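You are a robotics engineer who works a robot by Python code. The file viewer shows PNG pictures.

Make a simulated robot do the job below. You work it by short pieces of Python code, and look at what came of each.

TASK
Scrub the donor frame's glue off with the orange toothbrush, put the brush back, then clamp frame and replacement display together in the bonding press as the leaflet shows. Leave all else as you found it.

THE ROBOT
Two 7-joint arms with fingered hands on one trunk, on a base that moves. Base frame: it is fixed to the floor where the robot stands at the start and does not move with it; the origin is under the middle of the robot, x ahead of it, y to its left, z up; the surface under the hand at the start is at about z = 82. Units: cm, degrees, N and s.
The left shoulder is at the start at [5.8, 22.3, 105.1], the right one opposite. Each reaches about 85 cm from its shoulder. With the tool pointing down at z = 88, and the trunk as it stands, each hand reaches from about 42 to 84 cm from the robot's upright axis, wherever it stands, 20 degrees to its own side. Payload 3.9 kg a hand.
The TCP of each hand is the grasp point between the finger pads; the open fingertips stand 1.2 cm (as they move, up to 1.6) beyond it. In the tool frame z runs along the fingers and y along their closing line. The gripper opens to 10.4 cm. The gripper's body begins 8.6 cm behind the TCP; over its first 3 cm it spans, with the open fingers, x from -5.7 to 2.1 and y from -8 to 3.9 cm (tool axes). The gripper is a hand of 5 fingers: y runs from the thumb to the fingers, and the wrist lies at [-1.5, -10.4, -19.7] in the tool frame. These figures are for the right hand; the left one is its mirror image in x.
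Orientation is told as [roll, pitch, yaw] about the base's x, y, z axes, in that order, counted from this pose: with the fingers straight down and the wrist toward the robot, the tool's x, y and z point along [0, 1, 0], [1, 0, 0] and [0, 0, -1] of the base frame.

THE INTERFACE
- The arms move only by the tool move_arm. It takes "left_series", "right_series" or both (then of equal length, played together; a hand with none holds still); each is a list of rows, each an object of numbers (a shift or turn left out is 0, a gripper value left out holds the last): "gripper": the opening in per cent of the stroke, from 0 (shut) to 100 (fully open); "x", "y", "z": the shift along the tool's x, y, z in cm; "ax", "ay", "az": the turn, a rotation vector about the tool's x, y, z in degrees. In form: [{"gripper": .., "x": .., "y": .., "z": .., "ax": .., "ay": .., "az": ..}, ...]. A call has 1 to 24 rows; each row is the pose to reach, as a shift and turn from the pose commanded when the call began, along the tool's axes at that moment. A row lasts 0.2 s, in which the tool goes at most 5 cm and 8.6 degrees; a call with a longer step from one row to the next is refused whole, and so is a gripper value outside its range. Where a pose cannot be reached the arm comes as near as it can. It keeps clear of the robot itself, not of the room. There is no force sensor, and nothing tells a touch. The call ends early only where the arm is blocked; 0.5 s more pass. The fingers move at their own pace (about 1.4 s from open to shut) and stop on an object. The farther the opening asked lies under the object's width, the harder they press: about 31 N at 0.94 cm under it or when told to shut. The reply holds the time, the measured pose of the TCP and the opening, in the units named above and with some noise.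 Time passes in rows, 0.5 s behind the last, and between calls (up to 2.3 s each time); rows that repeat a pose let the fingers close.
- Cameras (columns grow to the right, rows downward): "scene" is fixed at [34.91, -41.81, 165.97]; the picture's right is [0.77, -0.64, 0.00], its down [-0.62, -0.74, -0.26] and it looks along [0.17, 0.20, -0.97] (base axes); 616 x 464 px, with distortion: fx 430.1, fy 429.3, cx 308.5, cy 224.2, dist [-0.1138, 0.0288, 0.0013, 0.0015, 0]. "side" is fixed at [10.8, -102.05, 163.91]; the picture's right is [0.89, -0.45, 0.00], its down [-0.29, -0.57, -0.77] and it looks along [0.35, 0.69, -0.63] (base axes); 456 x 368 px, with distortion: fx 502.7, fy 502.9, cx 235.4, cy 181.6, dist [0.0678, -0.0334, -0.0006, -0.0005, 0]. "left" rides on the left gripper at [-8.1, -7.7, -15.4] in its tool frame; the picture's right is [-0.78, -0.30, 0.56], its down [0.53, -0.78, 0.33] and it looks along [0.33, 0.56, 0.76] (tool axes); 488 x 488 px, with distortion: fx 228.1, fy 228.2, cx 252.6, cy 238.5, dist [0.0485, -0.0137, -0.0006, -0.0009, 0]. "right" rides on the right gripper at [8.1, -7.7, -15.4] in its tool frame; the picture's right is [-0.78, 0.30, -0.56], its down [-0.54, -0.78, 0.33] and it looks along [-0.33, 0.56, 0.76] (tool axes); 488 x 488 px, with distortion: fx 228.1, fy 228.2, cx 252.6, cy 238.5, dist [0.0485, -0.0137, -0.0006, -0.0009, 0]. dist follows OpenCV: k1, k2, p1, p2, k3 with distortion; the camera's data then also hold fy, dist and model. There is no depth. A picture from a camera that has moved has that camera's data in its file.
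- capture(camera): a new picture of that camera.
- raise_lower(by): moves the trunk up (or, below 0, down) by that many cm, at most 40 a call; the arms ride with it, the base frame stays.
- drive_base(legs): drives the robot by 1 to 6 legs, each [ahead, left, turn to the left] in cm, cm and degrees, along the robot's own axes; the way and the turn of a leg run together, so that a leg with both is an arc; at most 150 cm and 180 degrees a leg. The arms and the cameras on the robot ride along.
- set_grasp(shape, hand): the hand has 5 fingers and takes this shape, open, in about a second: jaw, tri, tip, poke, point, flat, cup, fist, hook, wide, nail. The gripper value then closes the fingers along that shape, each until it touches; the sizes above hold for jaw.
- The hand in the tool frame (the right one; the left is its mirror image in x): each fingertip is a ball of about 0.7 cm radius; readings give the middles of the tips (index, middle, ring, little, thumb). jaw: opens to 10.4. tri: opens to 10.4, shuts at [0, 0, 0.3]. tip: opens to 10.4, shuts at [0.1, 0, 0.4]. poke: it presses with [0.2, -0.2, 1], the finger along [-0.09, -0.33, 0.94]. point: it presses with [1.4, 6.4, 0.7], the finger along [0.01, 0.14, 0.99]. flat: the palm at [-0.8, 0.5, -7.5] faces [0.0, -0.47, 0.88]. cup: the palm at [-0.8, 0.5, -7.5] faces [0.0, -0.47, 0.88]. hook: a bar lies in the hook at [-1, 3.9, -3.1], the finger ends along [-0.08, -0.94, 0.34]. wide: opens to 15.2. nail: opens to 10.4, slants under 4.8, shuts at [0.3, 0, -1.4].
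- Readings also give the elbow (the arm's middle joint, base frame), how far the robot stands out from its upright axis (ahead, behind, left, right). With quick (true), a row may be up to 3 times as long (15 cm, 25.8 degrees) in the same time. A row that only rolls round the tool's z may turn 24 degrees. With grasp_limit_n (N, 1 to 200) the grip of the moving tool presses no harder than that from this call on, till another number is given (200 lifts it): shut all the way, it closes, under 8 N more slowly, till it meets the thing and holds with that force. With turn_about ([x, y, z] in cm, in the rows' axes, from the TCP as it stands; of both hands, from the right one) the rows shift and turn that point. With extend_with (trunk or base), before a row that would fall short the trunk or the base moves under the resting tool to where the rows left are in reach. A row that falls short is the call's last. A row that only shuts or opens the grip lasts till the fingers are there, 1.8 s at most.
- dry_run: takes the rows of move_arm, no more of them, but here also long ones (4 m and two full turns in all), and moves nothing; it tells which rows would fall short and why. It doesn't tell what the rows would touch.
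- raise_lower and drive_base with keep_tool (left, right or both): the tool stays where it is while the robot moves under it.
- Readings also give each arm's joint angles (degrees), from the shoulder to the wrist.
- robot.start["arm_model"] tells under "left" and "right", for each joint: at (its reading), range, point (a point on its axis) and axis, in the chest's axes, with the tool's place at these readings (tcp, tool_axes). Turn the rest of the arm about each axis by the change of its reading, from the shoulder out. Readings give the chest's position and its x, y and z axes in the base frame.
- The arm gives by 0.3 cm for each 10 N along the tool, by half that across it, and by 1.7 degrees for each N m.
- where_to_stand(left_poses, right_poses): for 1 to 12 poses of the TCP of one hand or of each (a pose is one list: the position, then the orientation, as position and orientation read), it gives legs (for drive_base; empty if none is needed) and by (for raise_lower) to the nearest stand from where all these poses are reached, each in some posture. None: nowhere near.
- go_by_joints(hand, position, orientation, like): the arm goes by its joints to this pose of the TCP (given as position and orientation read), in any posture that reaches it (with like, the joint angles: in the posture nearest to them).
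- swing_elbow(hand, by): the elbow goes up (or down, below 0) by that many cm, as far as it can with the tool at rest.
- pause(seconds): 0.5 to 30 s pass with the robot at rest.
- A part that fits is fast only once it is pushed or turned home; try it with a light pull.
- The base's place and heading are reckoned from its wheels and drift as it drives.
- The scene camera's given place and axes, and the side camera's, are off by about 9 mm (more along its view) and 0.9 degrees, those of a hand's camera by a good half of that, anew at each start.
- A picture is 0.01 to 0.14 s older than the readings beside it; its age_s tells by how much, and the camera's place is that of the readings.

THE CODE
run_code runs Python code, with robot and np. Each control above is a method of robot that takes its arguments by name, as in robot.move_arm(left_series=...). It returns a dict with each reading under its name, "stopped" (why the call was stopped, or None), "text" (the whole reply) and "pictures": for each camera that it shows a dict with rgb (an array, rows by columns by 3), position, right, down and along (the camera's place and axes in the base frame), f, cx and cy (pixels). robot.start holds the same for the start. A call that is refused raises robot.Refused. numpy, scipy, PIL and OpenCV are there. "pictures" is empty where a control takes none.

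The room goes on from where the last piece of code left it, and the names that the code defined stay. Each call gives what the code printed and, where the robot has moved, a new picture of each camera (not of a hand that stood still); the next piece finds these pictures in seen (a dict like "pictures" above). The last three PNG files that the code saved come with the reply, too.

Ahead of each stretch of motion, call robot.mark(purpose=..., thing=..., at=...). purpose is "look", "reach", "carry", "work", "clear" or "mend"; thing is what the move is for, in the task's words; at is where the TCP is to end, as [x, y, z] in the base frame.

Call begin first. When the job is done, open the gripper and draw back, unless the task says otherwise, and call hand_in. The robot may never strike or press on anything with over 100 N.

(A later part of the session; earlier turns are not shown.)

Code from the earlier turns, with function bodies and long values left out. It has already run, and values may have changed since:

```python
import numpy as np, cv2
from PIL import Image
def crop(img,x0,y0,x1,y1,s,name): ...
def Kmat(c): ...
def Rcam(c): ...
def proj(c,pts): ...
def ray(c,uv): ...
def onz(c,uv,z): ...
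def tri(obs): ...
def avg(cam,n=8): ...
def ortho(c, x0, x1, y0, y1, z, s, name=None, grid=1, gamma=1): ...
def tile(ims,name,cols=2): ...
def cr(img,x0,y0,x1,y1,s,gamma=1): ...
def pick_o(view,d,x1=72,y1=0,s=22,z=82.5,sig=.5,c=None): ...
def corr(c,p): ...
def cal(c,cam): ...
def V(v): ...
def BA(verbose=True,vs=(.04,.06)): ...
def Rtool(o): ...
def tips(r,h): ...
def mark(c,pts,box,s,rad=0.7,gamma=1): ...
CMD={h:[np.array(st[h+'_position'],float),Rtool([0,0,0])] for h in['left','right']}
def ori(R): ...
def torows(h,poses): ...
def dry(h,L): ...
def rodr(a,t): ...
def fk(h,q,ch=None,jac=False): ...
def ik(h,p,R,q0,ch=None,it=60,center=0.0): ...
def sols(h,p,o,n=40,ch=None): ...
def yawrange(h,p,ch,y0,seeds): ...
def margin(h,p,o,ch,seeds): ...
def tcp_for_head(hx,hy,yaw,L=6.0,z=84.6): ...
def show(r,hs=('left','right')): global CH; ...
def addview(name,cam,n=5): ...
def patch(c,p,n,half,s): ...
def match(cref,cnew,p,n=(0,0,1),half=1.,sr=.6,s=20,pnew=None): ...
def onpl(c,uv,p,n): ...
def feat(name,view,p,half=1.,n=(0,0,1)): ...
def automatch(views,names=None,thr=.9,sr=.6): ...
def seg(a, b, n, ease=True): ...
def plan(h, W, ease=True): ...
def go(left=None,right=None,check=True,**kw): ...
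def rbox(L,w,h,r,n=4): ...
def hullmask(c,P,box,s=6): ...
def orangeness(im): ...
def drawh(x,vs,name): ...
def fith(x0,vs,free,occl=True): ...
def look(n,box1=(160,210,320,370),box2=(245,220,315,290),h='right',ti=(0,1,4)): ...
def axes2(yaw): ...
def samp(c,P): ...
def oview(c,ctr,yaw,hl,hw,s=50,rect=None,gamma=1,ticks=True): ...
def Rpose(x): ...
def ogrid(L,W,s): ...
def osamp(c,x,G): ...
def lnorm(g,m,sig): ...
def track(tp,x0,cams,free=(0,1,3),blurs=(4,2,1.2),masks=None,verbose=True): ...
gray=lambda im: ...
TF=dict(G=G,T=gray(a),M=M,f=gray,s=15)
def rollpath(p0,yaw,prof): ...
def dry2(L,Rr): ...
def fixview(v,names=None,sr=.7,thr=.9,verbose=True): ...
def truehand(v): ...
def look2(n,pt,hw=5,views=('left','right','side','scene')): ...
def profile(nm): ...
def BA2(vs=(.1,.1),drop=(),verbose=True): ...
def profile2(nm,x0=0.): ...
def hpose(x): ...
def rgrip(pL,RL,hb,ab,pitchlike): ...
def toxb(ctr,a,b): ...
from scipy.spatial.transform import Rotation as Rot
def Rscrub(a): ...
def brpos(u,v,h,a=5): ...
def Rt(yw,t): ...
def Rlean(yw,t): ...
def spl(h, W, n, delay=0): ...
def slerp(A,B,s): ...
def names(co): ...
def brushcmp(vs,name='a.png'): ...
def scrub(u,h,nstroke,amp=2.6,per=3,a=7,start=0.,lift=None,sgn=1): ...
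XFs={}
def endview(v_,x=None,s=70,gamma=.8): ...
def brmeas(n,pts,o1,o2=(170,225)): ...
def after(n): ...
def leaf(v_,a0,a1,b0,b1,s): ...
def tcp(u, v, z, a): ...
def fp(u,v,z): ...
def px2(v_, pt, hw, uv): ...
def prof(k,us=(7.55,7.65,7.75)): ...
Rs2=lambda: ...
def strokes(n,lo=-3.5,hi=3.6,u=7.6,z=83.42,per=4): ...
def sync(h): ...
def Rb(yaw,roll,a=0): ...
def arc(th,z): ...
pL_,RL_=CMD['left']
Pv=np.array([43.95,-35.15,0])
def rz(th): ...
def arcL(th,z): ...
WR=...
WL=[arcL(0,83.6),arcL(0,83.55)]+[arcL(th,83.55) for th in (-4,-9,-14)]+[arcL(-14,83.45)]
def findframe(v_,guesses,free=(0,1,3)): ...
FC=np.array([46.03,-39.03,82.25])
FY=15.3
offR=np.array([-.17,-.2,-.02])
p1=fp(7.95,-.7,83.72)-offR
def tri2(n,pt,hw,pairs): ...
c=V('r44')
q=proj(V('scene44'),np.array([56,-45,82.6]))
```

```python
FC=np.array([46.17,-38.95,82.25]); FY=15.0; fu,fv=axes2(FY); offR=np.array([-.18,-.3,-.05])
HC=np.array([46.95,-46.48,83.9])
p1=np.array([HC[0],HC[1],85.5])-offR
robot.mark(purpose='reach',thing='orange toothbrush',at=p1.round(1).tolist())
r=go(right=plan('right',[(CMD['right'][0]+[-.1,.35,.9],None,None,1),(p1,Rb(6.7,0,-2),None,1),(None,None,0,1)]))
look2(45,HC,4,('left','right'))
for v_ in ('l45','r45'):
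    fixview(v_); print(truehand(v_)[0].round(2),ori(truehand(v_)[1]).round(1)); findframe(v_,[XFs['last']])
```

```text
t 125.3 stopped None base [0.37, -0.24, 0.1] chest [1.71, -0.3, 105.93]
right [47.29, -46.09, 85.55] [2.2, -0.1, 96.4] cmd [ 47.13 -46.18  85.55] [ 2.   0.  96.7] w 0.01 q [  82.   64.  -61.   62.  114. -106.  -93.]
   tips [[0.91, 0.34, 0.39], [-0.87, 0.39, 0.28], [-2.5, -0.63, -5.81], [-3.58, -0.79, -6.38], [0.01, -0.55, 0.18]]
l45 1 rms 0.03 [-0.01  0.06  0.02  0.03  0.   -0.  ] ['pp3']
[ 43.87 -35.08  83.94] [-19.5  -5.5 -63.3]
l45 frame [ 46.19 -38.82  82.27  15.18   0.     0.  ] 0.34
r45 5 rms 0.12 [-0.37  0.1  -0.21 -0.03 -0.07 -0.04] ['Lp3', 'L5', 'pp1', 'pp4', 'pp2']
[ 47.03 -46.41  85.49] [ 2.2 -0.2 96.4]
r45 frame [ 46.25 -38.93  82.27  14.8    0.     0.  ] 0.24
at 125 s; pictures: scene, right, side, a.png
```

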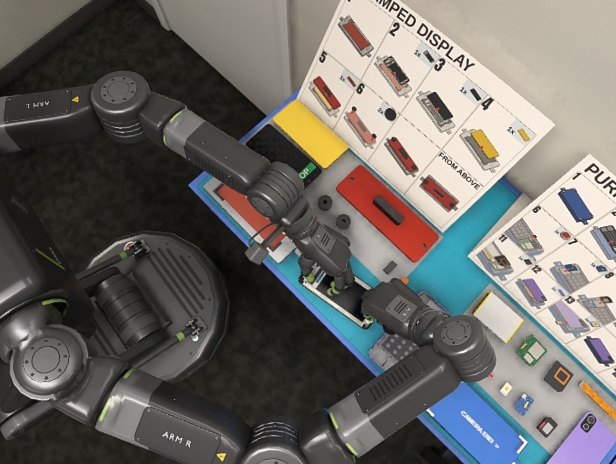

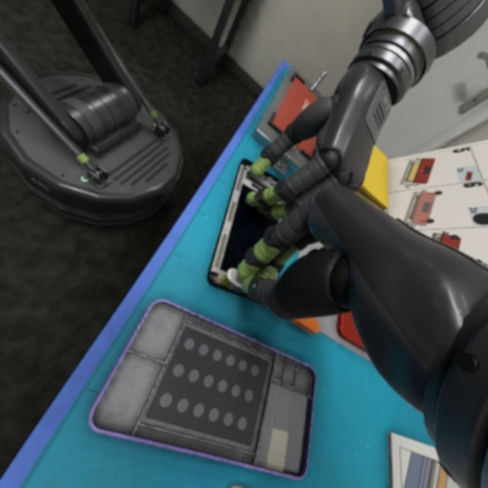

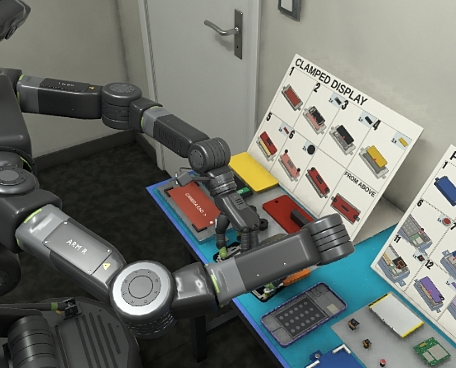

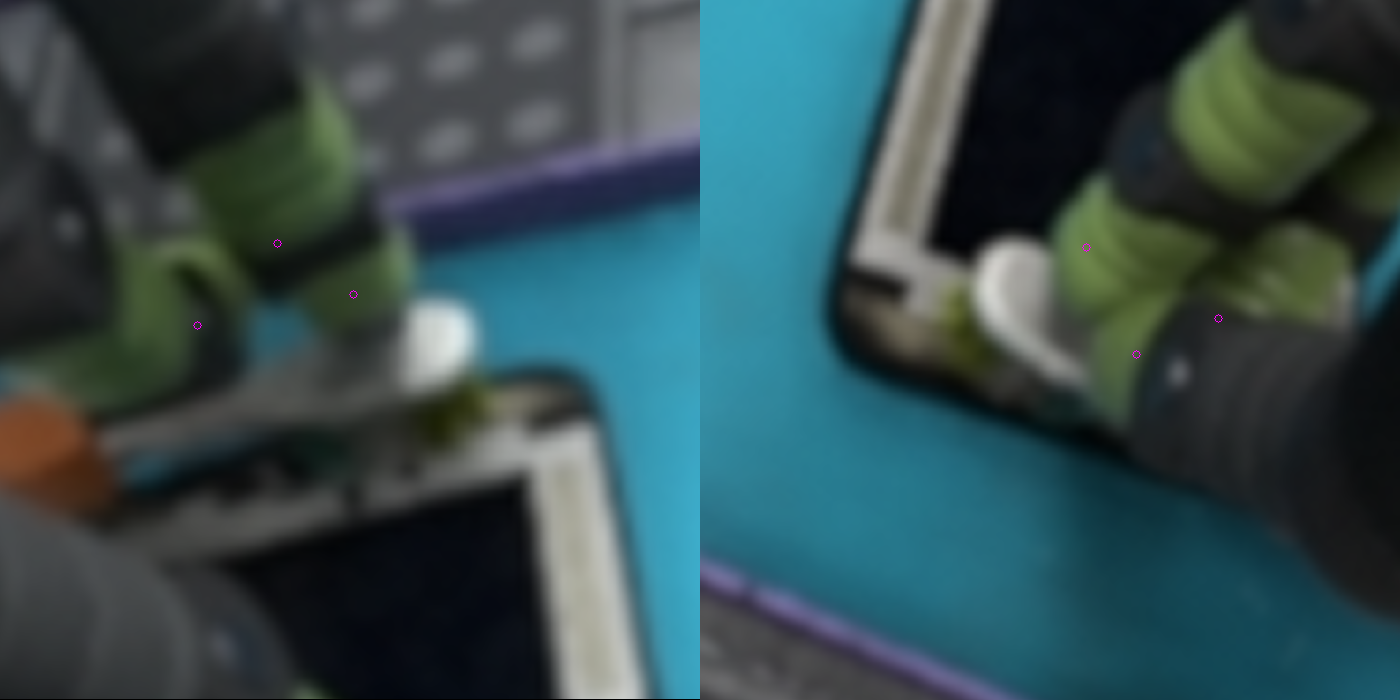

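```python
r=go(right=plan('right',[(None,None,6,1)]))
```

```text
t 126.3 stopped None base [0.37, -0.23, 0.1] chest [1.71, -0.29, 105.93]
right [47.29, -46.1, 85.55] [2.2, -0.1, 96.4] cmd [ 47.13 -46.18  85.55] [ 2.   0.  96.7] w 0.52 q [  82.   64.  -61.   62.  114. -106.  -93.]
   tips [[0.81, 0.95, 0.41], [-0.89, 0.95, 0.41], [-2.51, -0.68, -5.68], [-3.6, -0.83, -6.24], [0.02, -1.03, 0.27]]
at 126 s; pictures: scene, right, side
```

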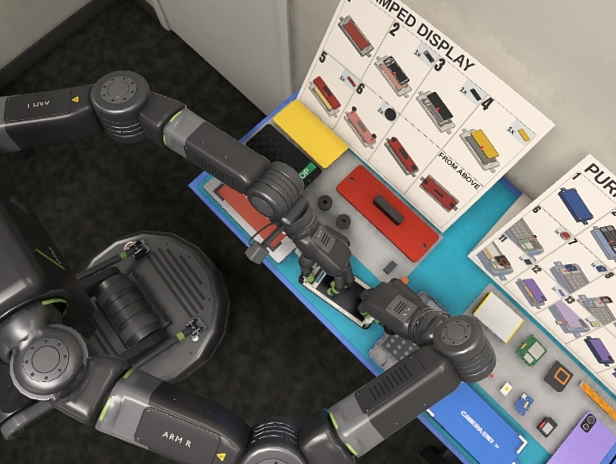

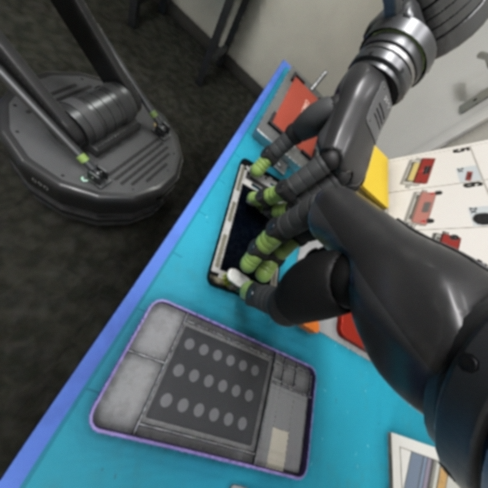

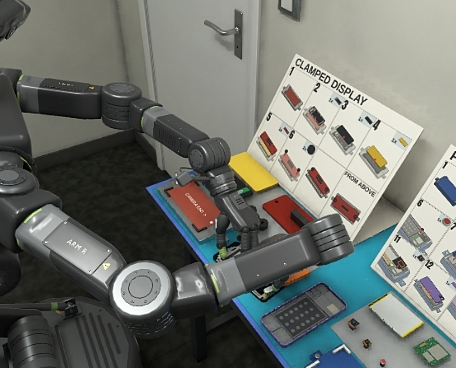

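```python
offR=np.array([-.1,-.23,-.05])
p1=np.array([HC[0],HC[1],84.42])-offR
robot.mark(purpose='work',thing="donor frame's glue",at=p1.round(1).tolist())
pL_,RL_=CMD['left']
r=go(left=plan('left',[([pL_[0],pL_[1],83.2],None,None,2)]),right=plan('right',[(p1+[0,0,.5],Rb(6.7,3,-2),None,1),(p1,Rb(6.7,3,0),None,2)]))
look2(46,HC,4,('left','right'))
for v_ in ('l46','r46'):
    fixview(v_); print(truehand(v_)[0].round(2),ori(truehand(v_)[1]).round(1)); findframe(v_,[XFs['last']])
```

```text
t 127.3 stopped None base [0.37, -0.23, 0.1] chest [1.74, -0.3, 105.9]
left [43.9, -35.09, 83.97] [-19.5, -5.4, -63.3] cmd [ 43.88 -35.07  83.2 ] [-19.4  -5.4 -63.2] w 3.08 q [ 91. -22. -86.  51.  91. -46.  11.]
   tips [[-0.83, 2.26, 0.34], [0.81, 2.37, 0.37], [2.54, -0.73, -5.49], [3.75, -0.83, -6.17], [-0.02, -2.19, 0.28]]
right [47.16, -46.12, 84.44] [-0.3, -3.0, 96.6] cmd [ 47.05 -46.25  84.47] [-0.  -3.  96.7] w 0.57 q [  80.   65.  -60.   61.  117. -104.  -97.]
   tips [[0.81, 0.95, 0.41], [-0.89, 0.95, 0.41], [-2.51, -0.68, -5.68], [-3.6, -0.83, -6.24], [0.02, -1.03, 0.27]]
l46 1 rms 0.02 [ 0.05  0.01 -0.    0.01 -0.02 -0.01] ['pp3']
[ 43.85 -35.08  83.95] [-19.5  -5.4 -63.3]
l46 frame [ 46.22 -38.89  82.27  15.06   0.     0.  ] 0.35
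r46 6 rms 0.16 [-0.28  0.05 -0.31 -0.14 -0.11 -0.02] ['Lp3', 'L5', 'pp1', 'pp4', 'L6', 'pp2']
[ 46.9  -46.4   84.52] [-0.3 -3.2 96.6]
r46 frame [ 46.25 -38.93  82.27  14.74   0.     0.  ] 0.24
at 129 s; pictures: scene, right, side, a.png
```

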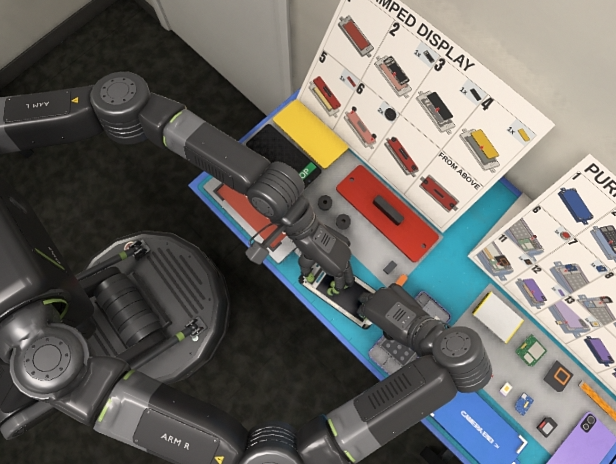

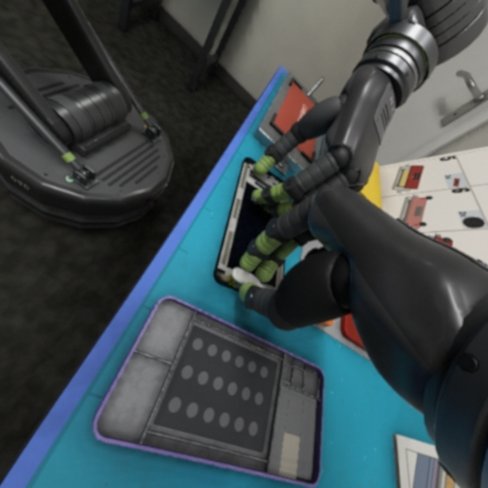

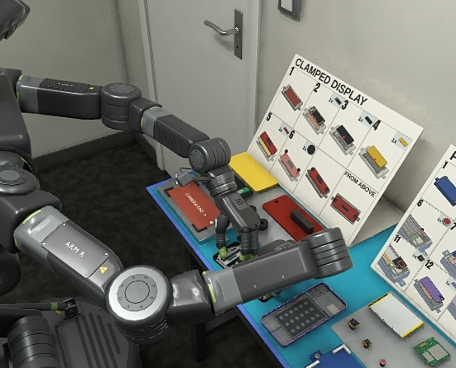

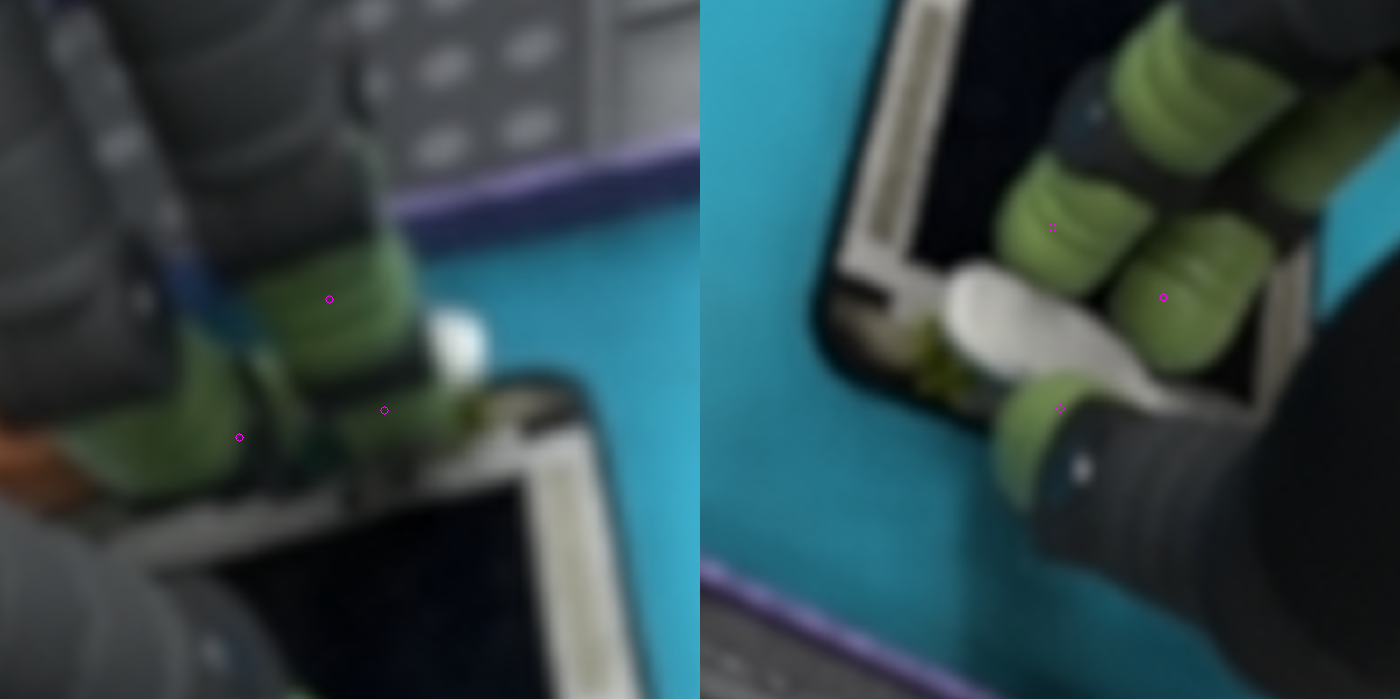

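```python
o_=tri2(46,HC,4,{'tip':((488,345),(252,290))})
FC=np.array([46.23,-38.92,82.25]); FY=14.9; fu,fv=axes2(FY)
offR=np.array([-.15,-.15,0])
def jst(lo,hi,n,u=7.55,z=84.27,per=2,first=None):
    vs=([] if first is None else first)+[(lo+hi)/2+(hi-lo)/2*np.cos(np.pi*i/per) for i in range(1,2*per*n+1)]
    return [(fp(u,v_,z)-offR,Rb(6.7,3,0),6.) for v_ in vs]
S=jst(-2.6,-.3,4,first=[-1.2,-.3])
robot.mark(purpose='work',thing="donor frame's glue",at=S[-1][0].round(1).tolist())
r=go(right=S)
def after(n):
    look2(n,FC+7*fu,6,('left','right'))
    for v_ in ('l%d'%n,'r%d'%n):
        fixview(v_); print(truehand(v_)[0].round(2),ori(truehand(v_)[1]).round(1)); findframe(v_,[XFs['last']])
    tile([endview(k,XFs[k]) for k in ('l41','l%d'%(n-1),'l%d'%n,'r41','r%d'%(n-1),'r%d'%n)],'c.png',3)
    brushcmp(['r%d'%(n-1),'r%d'%n],'b.png')
after(47)
```

```text
tip [ 45.41 -46.67  83.56] tool [ 1.52 -0.14  0.94] frame [ 7.27 -2.78  1.31] [-0.4 -0.1]
t 133.0 stopped None base [0.37, -0.24, 0.1] chest [1.89, -0.25, 105.77]
right [47.89, -46.17, 84.5] [-0.3, -3.1, 96.6] cmd [ 48.03 -46.14  84.27] [-0.  -3.  96.7] w 0.51 q [  80.   64.  -60.   59.  116. -104.  -97.]
   tips [[0.95, 1.07, 0.33], [-0.94, 0.94, 0.36], [-2.47, -0.57, -5.73], [-3.56, -0.76, -6.4], [-0.02, -1.18, 0.3]]
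l47 1 rms 0.02 [ 0.04  0.01 -0.    0.   -0.02 -0.01] ['pp3']
[ 43.85 -35.09  83.94] [-19.7  -5.3 -63.3]
l47 frame [ 46.18 -38.93  82.27  14.67   0.     0.  ] 0.36
r47 6 rms 0.17 [-0.31  0.12 -0.09 -0.06 -0.08 -0.07] ['L6', 'Lp3', 'L5', 'pp1', 'pp4', 'pp2']
[ 47.72 -46.4   84.37] [-0.3 -3.2 96.6]
r47 frame [ 46.22 -38.99  82.27  14.48   0.     0.  ] 0.26
at 133 s; pictures: scene, right, side, a.png, c.png, b.png
```

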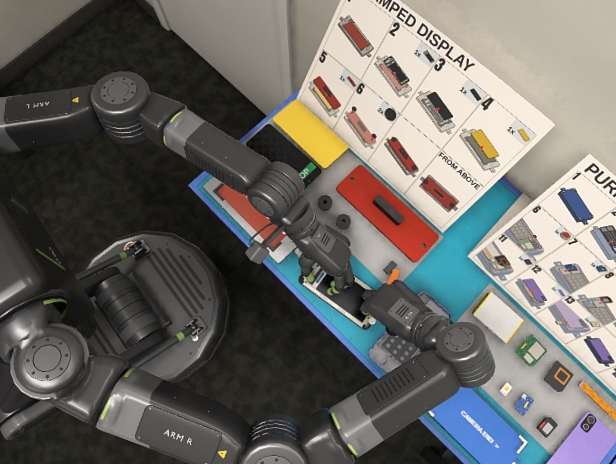

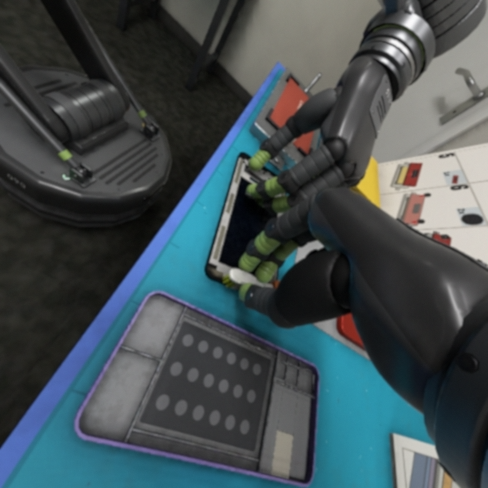

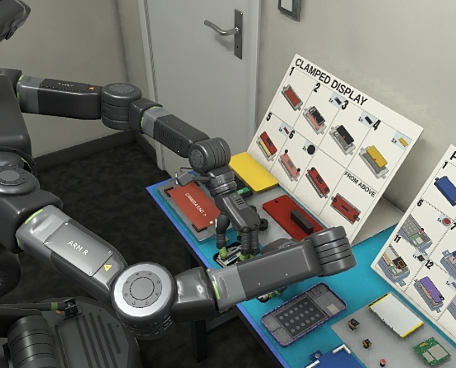

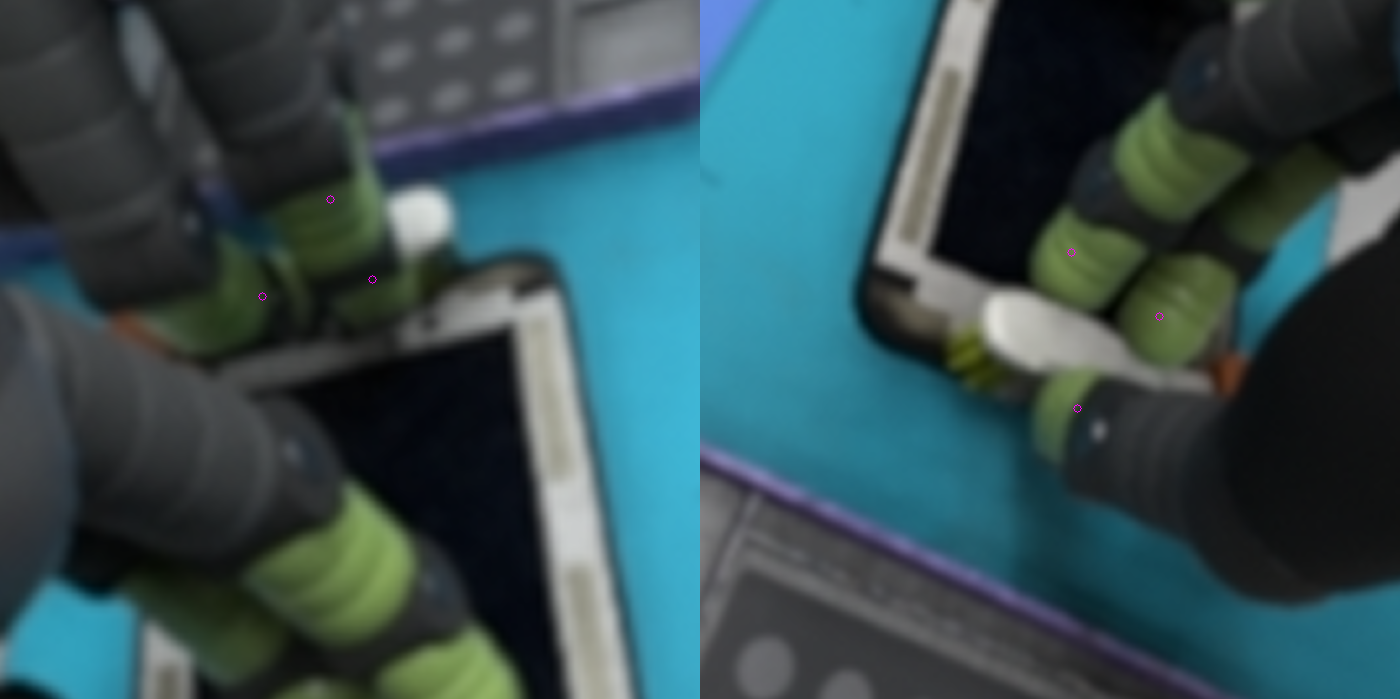

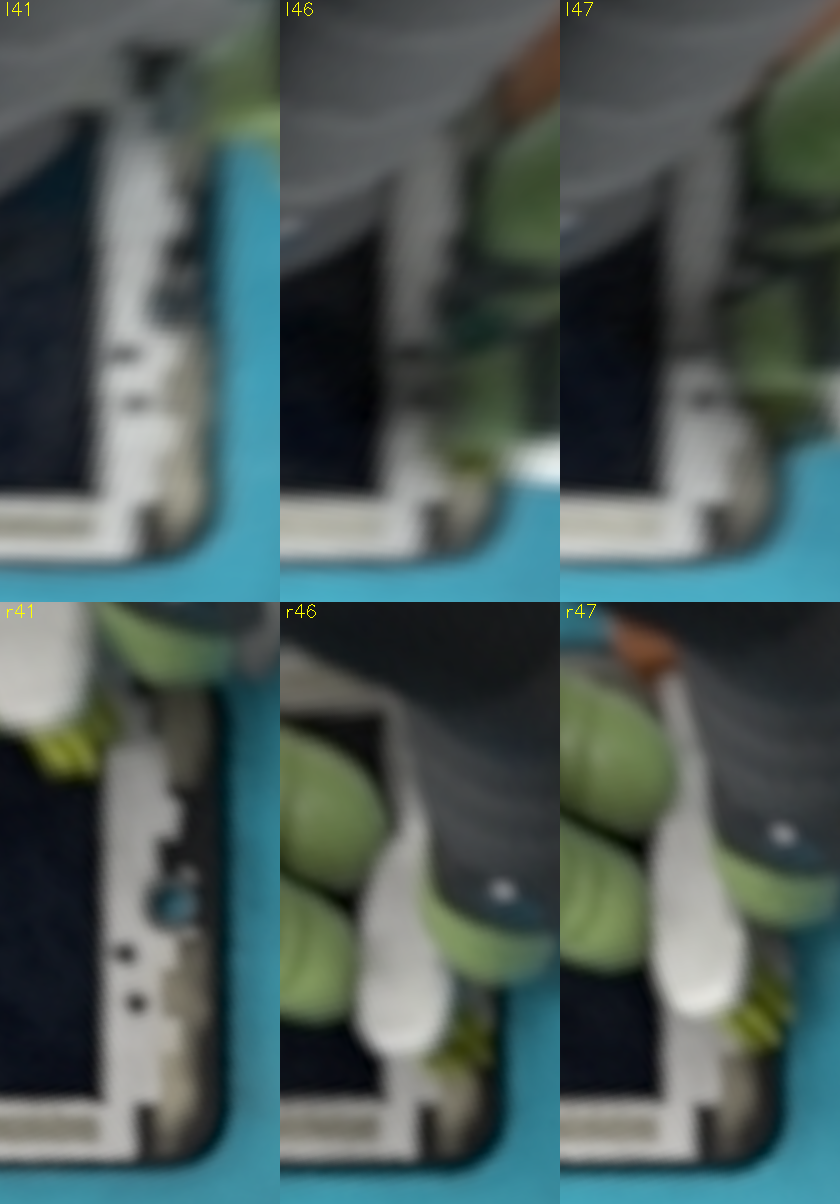

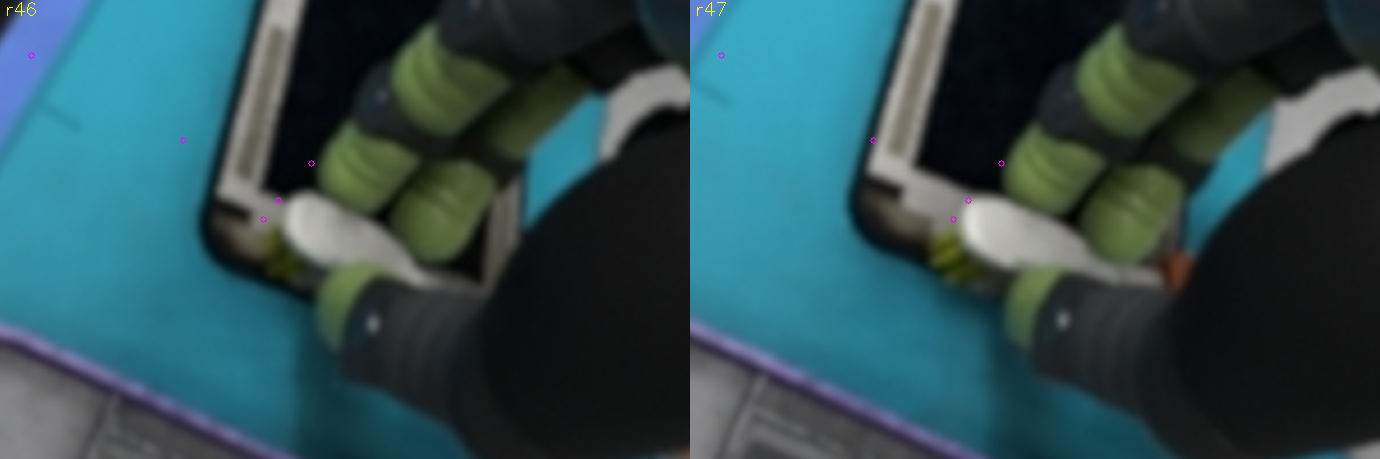

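```python
o_=tri2(47,FC+7*fu,6,{'tip':((455,213),(287,315))})
addview('scene47','scene',6); q=proj(V('scene47'),np.array([56,-45,82.6])); 
tile([cr(V('r47')['rgb'],215,240,305,320,8),cr(V('l47')['rgb'],210,150,300,230,8),cr(V('scene47')['rgb'],q[0]-45,q[1]-35,q[0]+45,q[1]+45,8)],'a.png')
for k in ('r41','r46','r47','l41','l46','l47'):
    a,b=prof(k); print(k,a[:6],b[:6])
```

```text
tip [ 45.93 -47.06  83.74] tool [ 1.85 -0.49  0.59] frame [ 7.74 -2.3   1.49] [-0.6 -0.1]
r41 [29 58 51 56 54 50] [ 5 12 12  9 10 11]
r46 [29 53 38 22 25 34] [ 6 12 19 21  8 -3]
r47 [26 48 39 49 45 53] [ 4 10  9 23 32  7]
l41 [41 68 64 65 61 56] [2 9 8 5 5 6]
l46 [59 82 46 49 35 26] [ 3 11 18  9  3  3]
l47 [42 61 53 53 31 32] [1 6 4 2 2 4]
at 133 s; pictures: a.png
```

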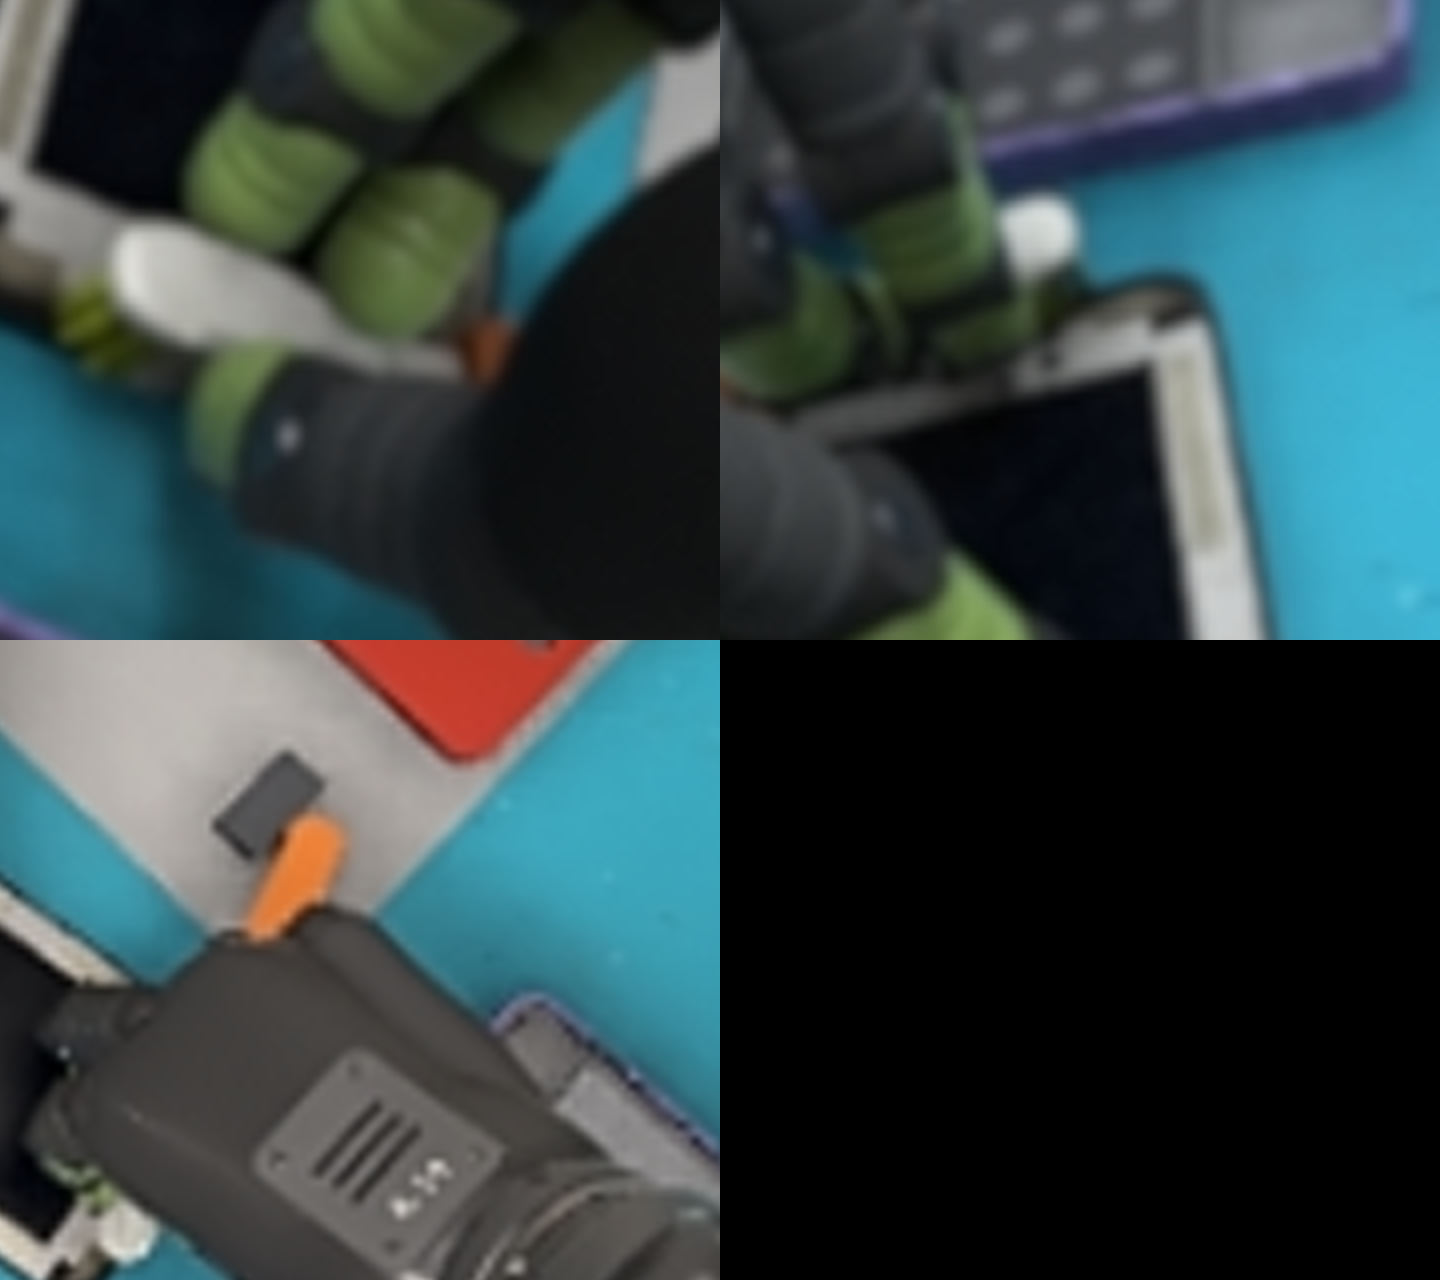

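```python
FC=np.array([46.2,-38.96,82.25]); FY=14.6; fu,fv=axes2(FY); offR=np.array([-.25,-.25,0])
HT=np.array([.5,-.13,0])
def jp(u,v,z,yaw): R=Rb(yaw,3,0); p=fp(u,v,0)-R@HT-offR; p[2]=z; return (p,R,6.)
def jst(lo,hi,n,u=7.55,z=84.27,per=2,yaw=(-3,-3),ph=0):
    vs=[(lo+hi)/2+(hi-lo)/2*np.cos(np.pi*i/per+ph) for i in range(1,2*per*n+1)]
    return [jp(u,v_,z,yaw[0]+(yaw[1]-yaw[0])*min(1,(i+1)/4)) for i,v_ in enumerate(vs)]
S=jst(-2.9,-.3,6,yaw=(6.7,-3)); print(CMD['right'][0],S[0][0])
robot.mark(purpose='work',thing="donor frame's glue",at=S[-1][0].round(1).tolist())
r=go(right=S,grasp_limit_n=12)
after(48)
for k in ('r41','r47','r48','l41','l47','l48'):
    a,b=prof(k); print(k,a[:6],b[:6])
```

```text
[ 48.03143976 -46.14327924  84.27      ] [ 47.29372047 -46.25278276  84.27      ]
t 138.3 stopped None base [0.37, -0.23, 0.1] chest [1.9, -0.25, 105.76]
right [48.59, -46.18, 84.3] [0.2, -3.1, 87.0] cmd [ 48.57 -45.99  84.27] [ 0. -3. 87.] w 0.46 q [ 79.  66. -60.  62. 118. -98. -90.]
   tips [[0.87, 0.9, 0.4], [-0.87, 0.9, 0.4], [-2.47, -0.77, -5.76], [-3.59, -0.79, -6.3], [-0.08, -1.21, 0.24]]
l48 1 rms 0.02 [ 0.05  0.01 -0.    0.   -0.02 -0.01] ['pp3']
[ 43.83 -35.15  83.8 ] [-19.6  -5.4 -63.3]
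l48 frame [ 46.16 -38.94  82.27  14.56   0.     0.  ] 0.36
r48 10 rms 0.54 [-0.22  0.23 -0.14 -0.13  0.04 -0.13] ['L6', 'L2x', 'Lp2', 'Lp3', 'L5', 'pp1', 'pp2', 'n2b', 'pc1', 'pp4']
[ 48.44 -46.46  84.19] [ 0.3 -3.2 87. ]
r48 frame [ 46.2  -38.97  82.27  14.39   0.     0.  ] 0.29
r41 [29 58 51 56 54 50] [ 5 12 12  9 10 11]
r47 [26 48 39 49 45 53] [ 4 10  9 23 32  7]
r48 [16 15 13 34 44 38] [ 0 -1 -1  5 36 14]
l41 [41 68 64 65 61 56] [2 9 8 5 5 6]
l47 [42 61 53 53 31 32] [1 6 4 2 2 4]
l48 [22 28 29 59 36 18] [-4 -2 -1  1  3  5]
at 138 s; pictures: scene, right, side, a.png, c.png, b.png
```

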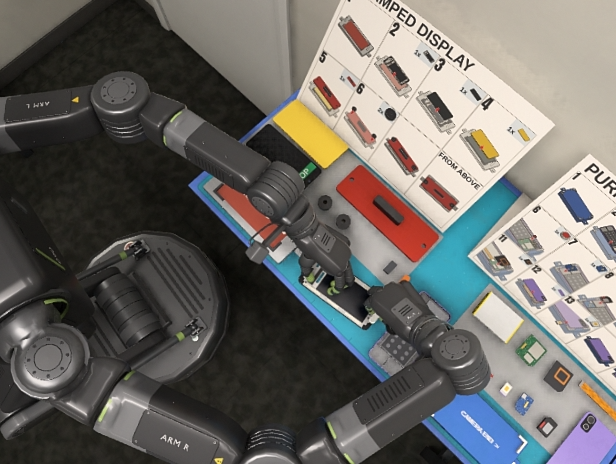

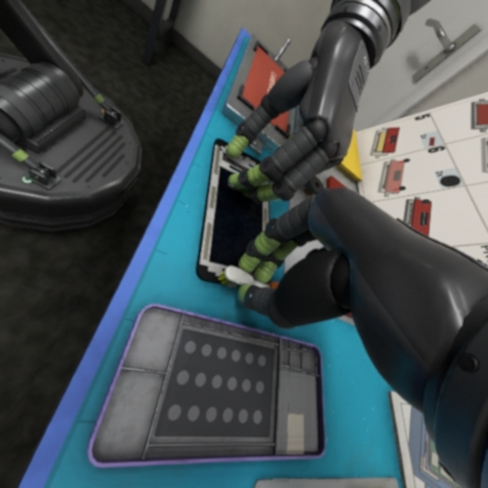

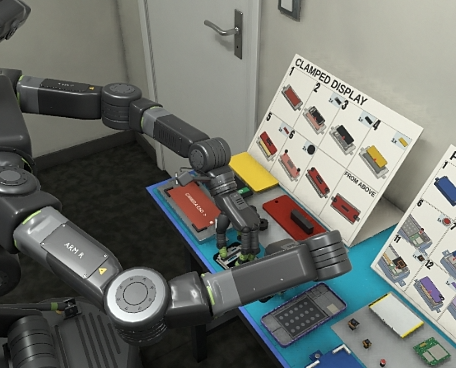

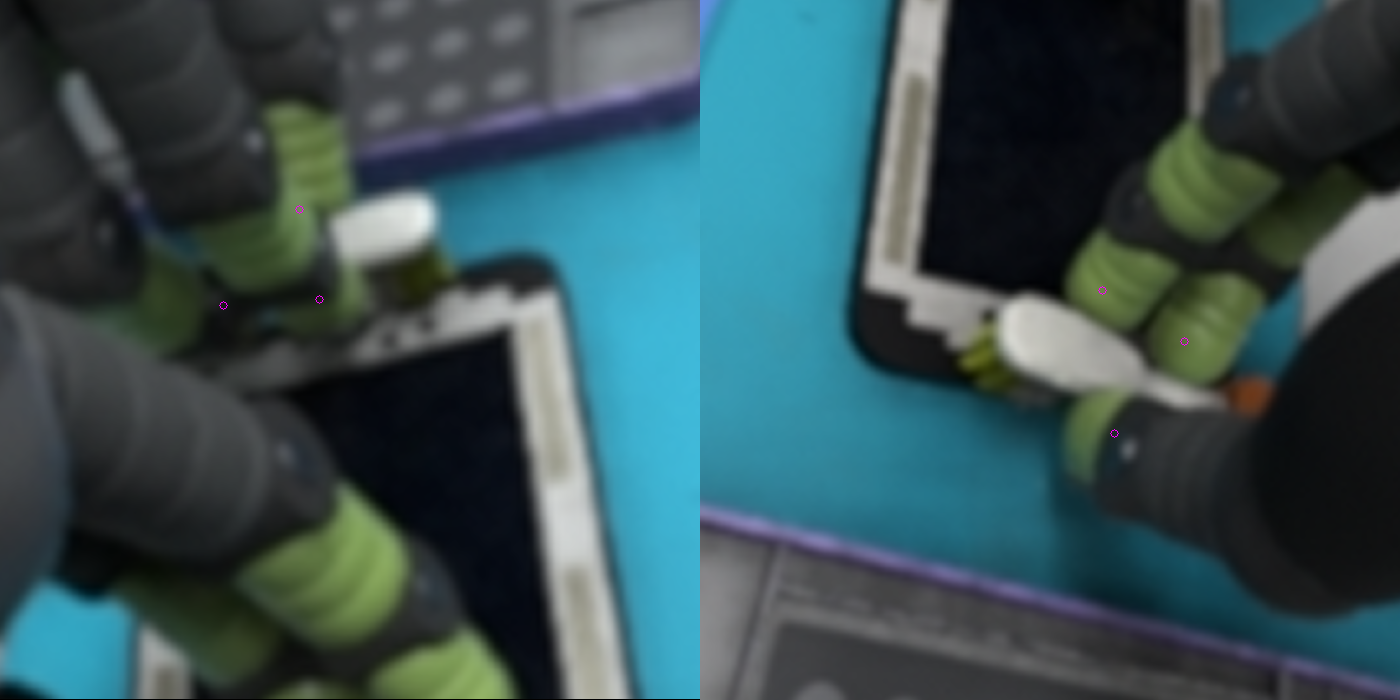

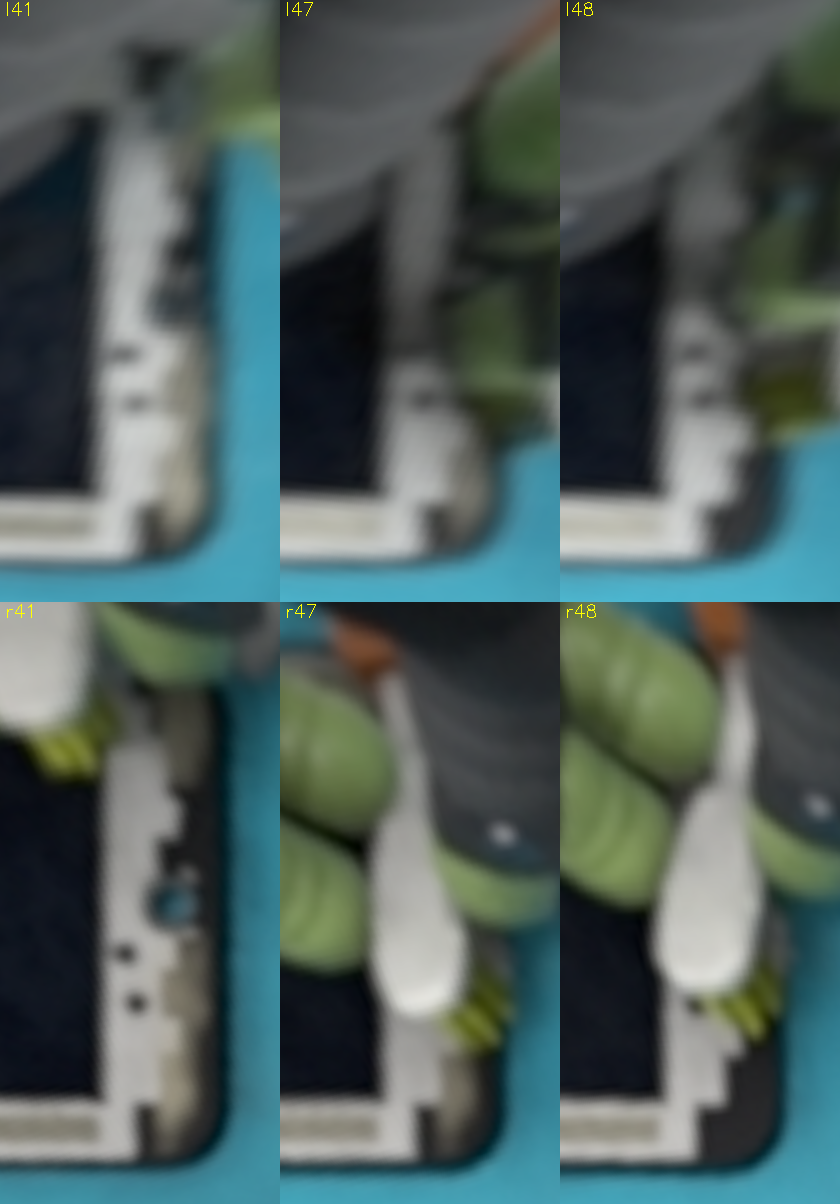

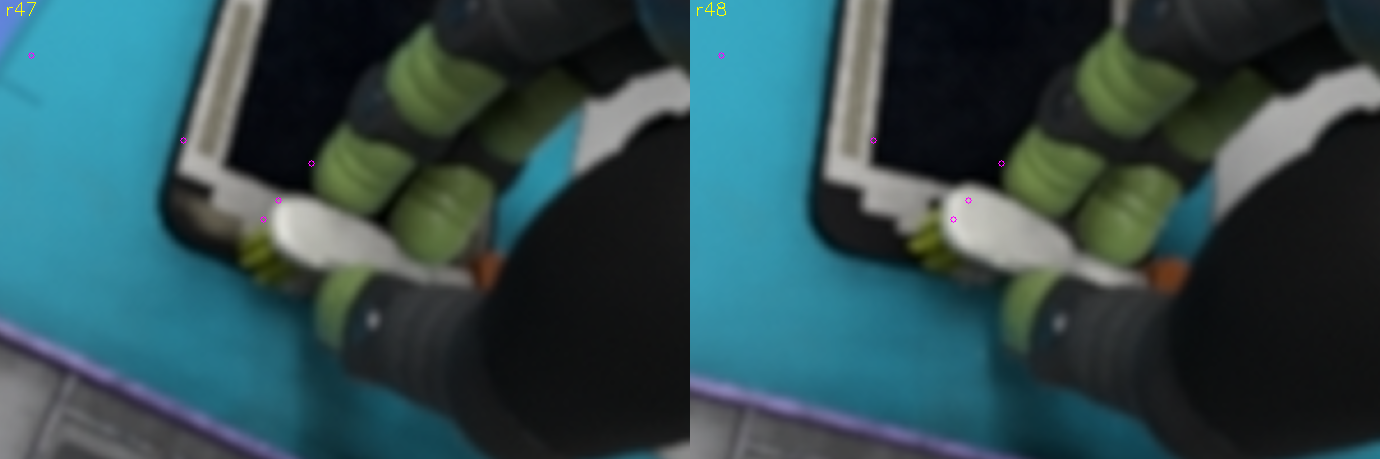

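```python
o_=tri2(48,FC+7*fu,6,{'tip':((437,212),(302,320))})
c=V('r48')
for nm,uv in (('tip',(302,320)),('junction',(443,378)),('neckhandle',(528,402))):
    d=ray(c,px2('r48',FC+7*fu,6,uv)); print(nm,[(c['position']+d*(z0-c['position'][2])/d[2]).round(2) for z0 in (83.3,83.6,83.9)])
addview('scene48','scene',6); q=proj(V('scene48'),np.array([56,-45,82.6])); 
tile([cr(V('r48')['rgb'],215,240,305,320,8),cr(V('l48')['rgb'],210,150,300,230,8),cr(V('scene48')['rgb'],q[0]-45,q[1]-35,q[0]+45,q[1]+45,8)],'a.png')
```

```text
tip [ 46.03 -46.9   83.98] tool [ 2.39 -0.58  0.19] frame [ 7.63 -2.13  1.73] [-0.3 -0.1]
tip [array([ 46.34, -46.53,  83.3 ]), array([ 46.22, -46.69,  83.6 ]), array([ 46.1 , -46.84,  83.9 ])]
junction [array([ 49.06, -46.27,  83.3 ]), array([ 48.89, -46.43,  83.6 ]), array([ 48.72, -46.6 ,  83.9 ])]
neckhandle [array([ 50.82, -45.91,  83.3 ]), array([ 50.62, -46.08,  83.6 ]), array([ 50.41, -46.25,  83.9 ])]
at 138 s; pictures: a.png
```

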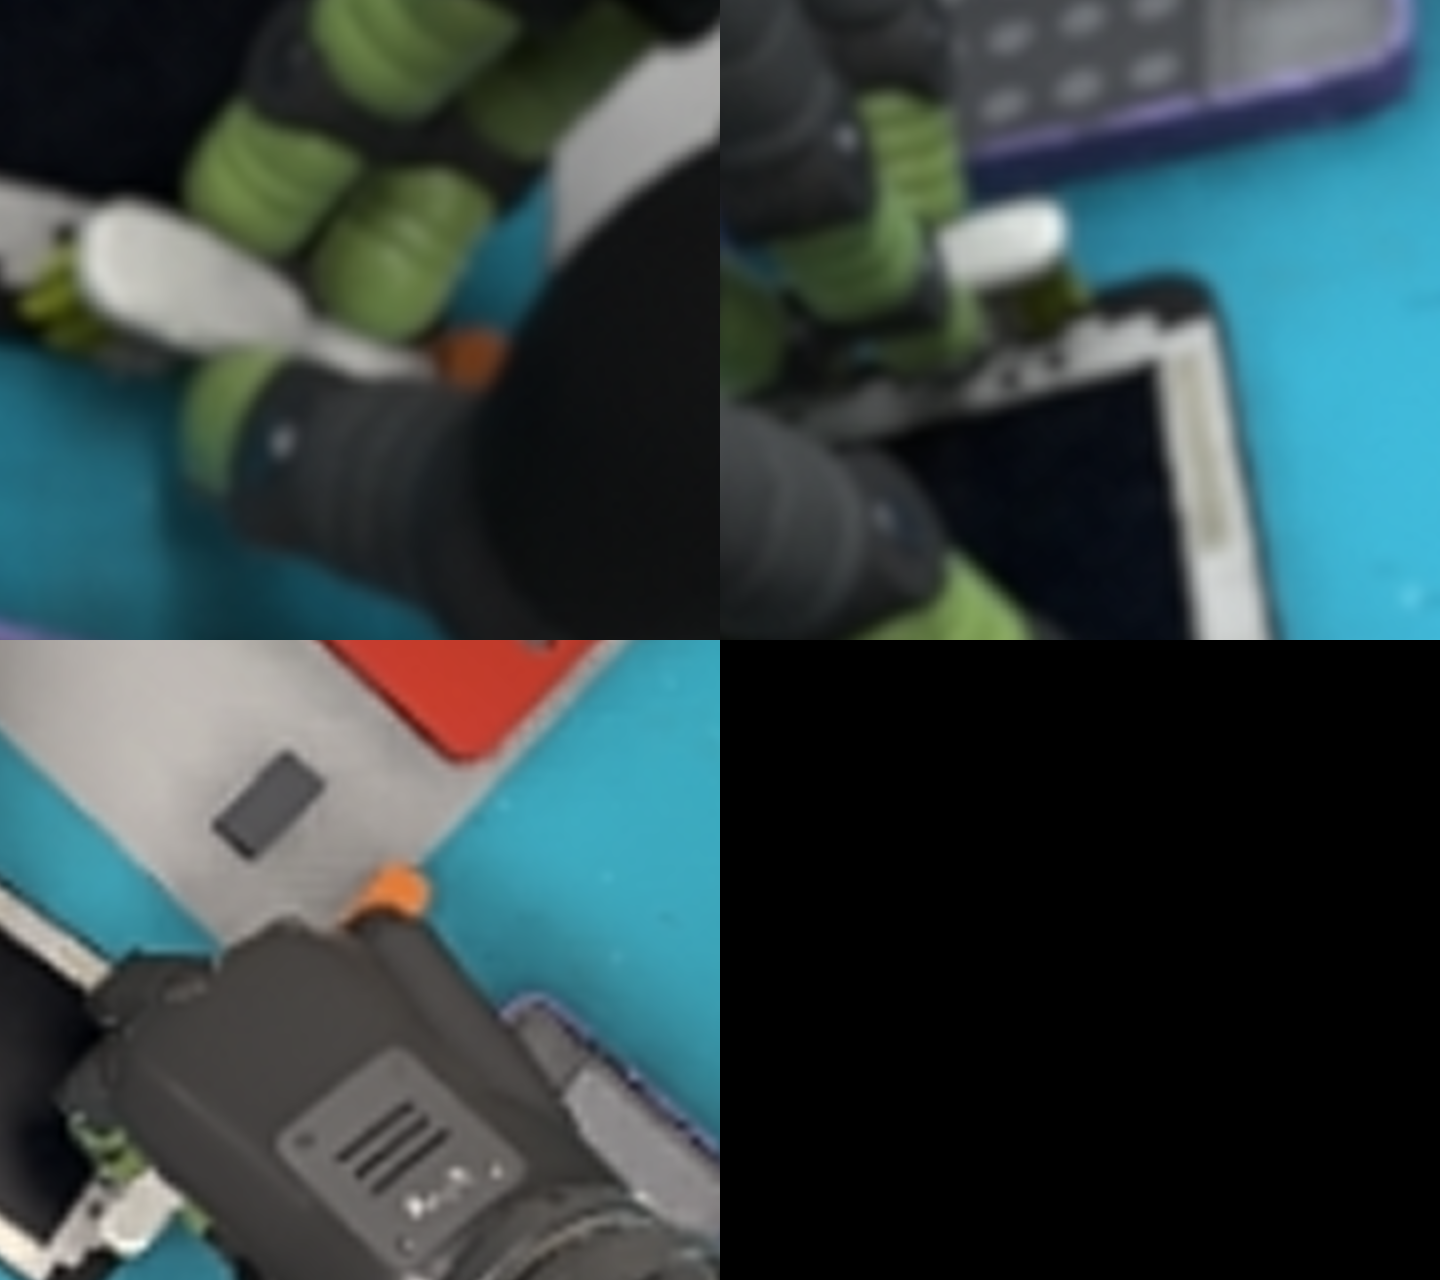

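```python
HC=np.array([47.45,-46.66,83.9]); offR=np.array([-.15,-.38,-.05]); HT=np.array([-.25,0,0])
def hp(z,yaw=10): p=HC-Rb(yaw,3,0)@HT-offR; p[2]=z; return p
robot.mark(purpose='reach',thing='orange toothbrush',at=hp(84.35).round(1).tolist())
r=go(right=plan('right',[(None,None,12,1),(CMD['right'][0]+[-.3,-.05,.9],Rb(2,3,0),12,1),(hp(85.25),Rb(10,3,-2),6,2),(hp(84.8),None,6,1),(hp(84.38),Rb(10,3,0),6,1)]))
look2(49,HC,4,('left','right'))
for v_ in ('l49','r49'):
    fixview(v_); print(truehand(v_)[0].round(2),ori(truehand(v_)[1]).round(1)); findframe(v_,[XFs['last']])
```

```text
t 140.7 stopped None base [0.36, -0.23, 0.1] chest [1.86, -0.21, 105.77]
right [47.37, -46.36, 84.6] [-0.3, -3.1, 99.9] cmd [ 47.35 -46.32  84.38] [ -0.  -3. 100.] w 0.83 q [  81.   63.  -60.   58.  116. -107. -100.]
   tips [[0.93, 0.6, 0.28], [-0.86, 0.92, 0.13], [-2.54, -0.72, -5.79], [-3.62, -0.78, -6.42], [0.07, -0.61, 0.07]]
l49 1 rms 0.02 [ 0.06  0.01 -0.01  0.   -0.03 -0.01] ['pp3']
[ 43.8  -35.14  83.81] [-19.6  -5.4 -63.3]
l49 frame [ 46.16 -38.95  82.27  14.48   0.     0.  ] 0.36
r49 3 rms 0.12 [-0.09  0.22 -0.22  0.04  0.04  0.02] ['L5', 'pp1', 'pp4']
[ 47.4  -46.69  84.62] [-0.3 -3.  99.9]
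r49 frame [ 46.2  -38.96  82.27  14.24   0.     0.  ] 0.24
at 141 s; pictures: scene, right, side, a.png
```

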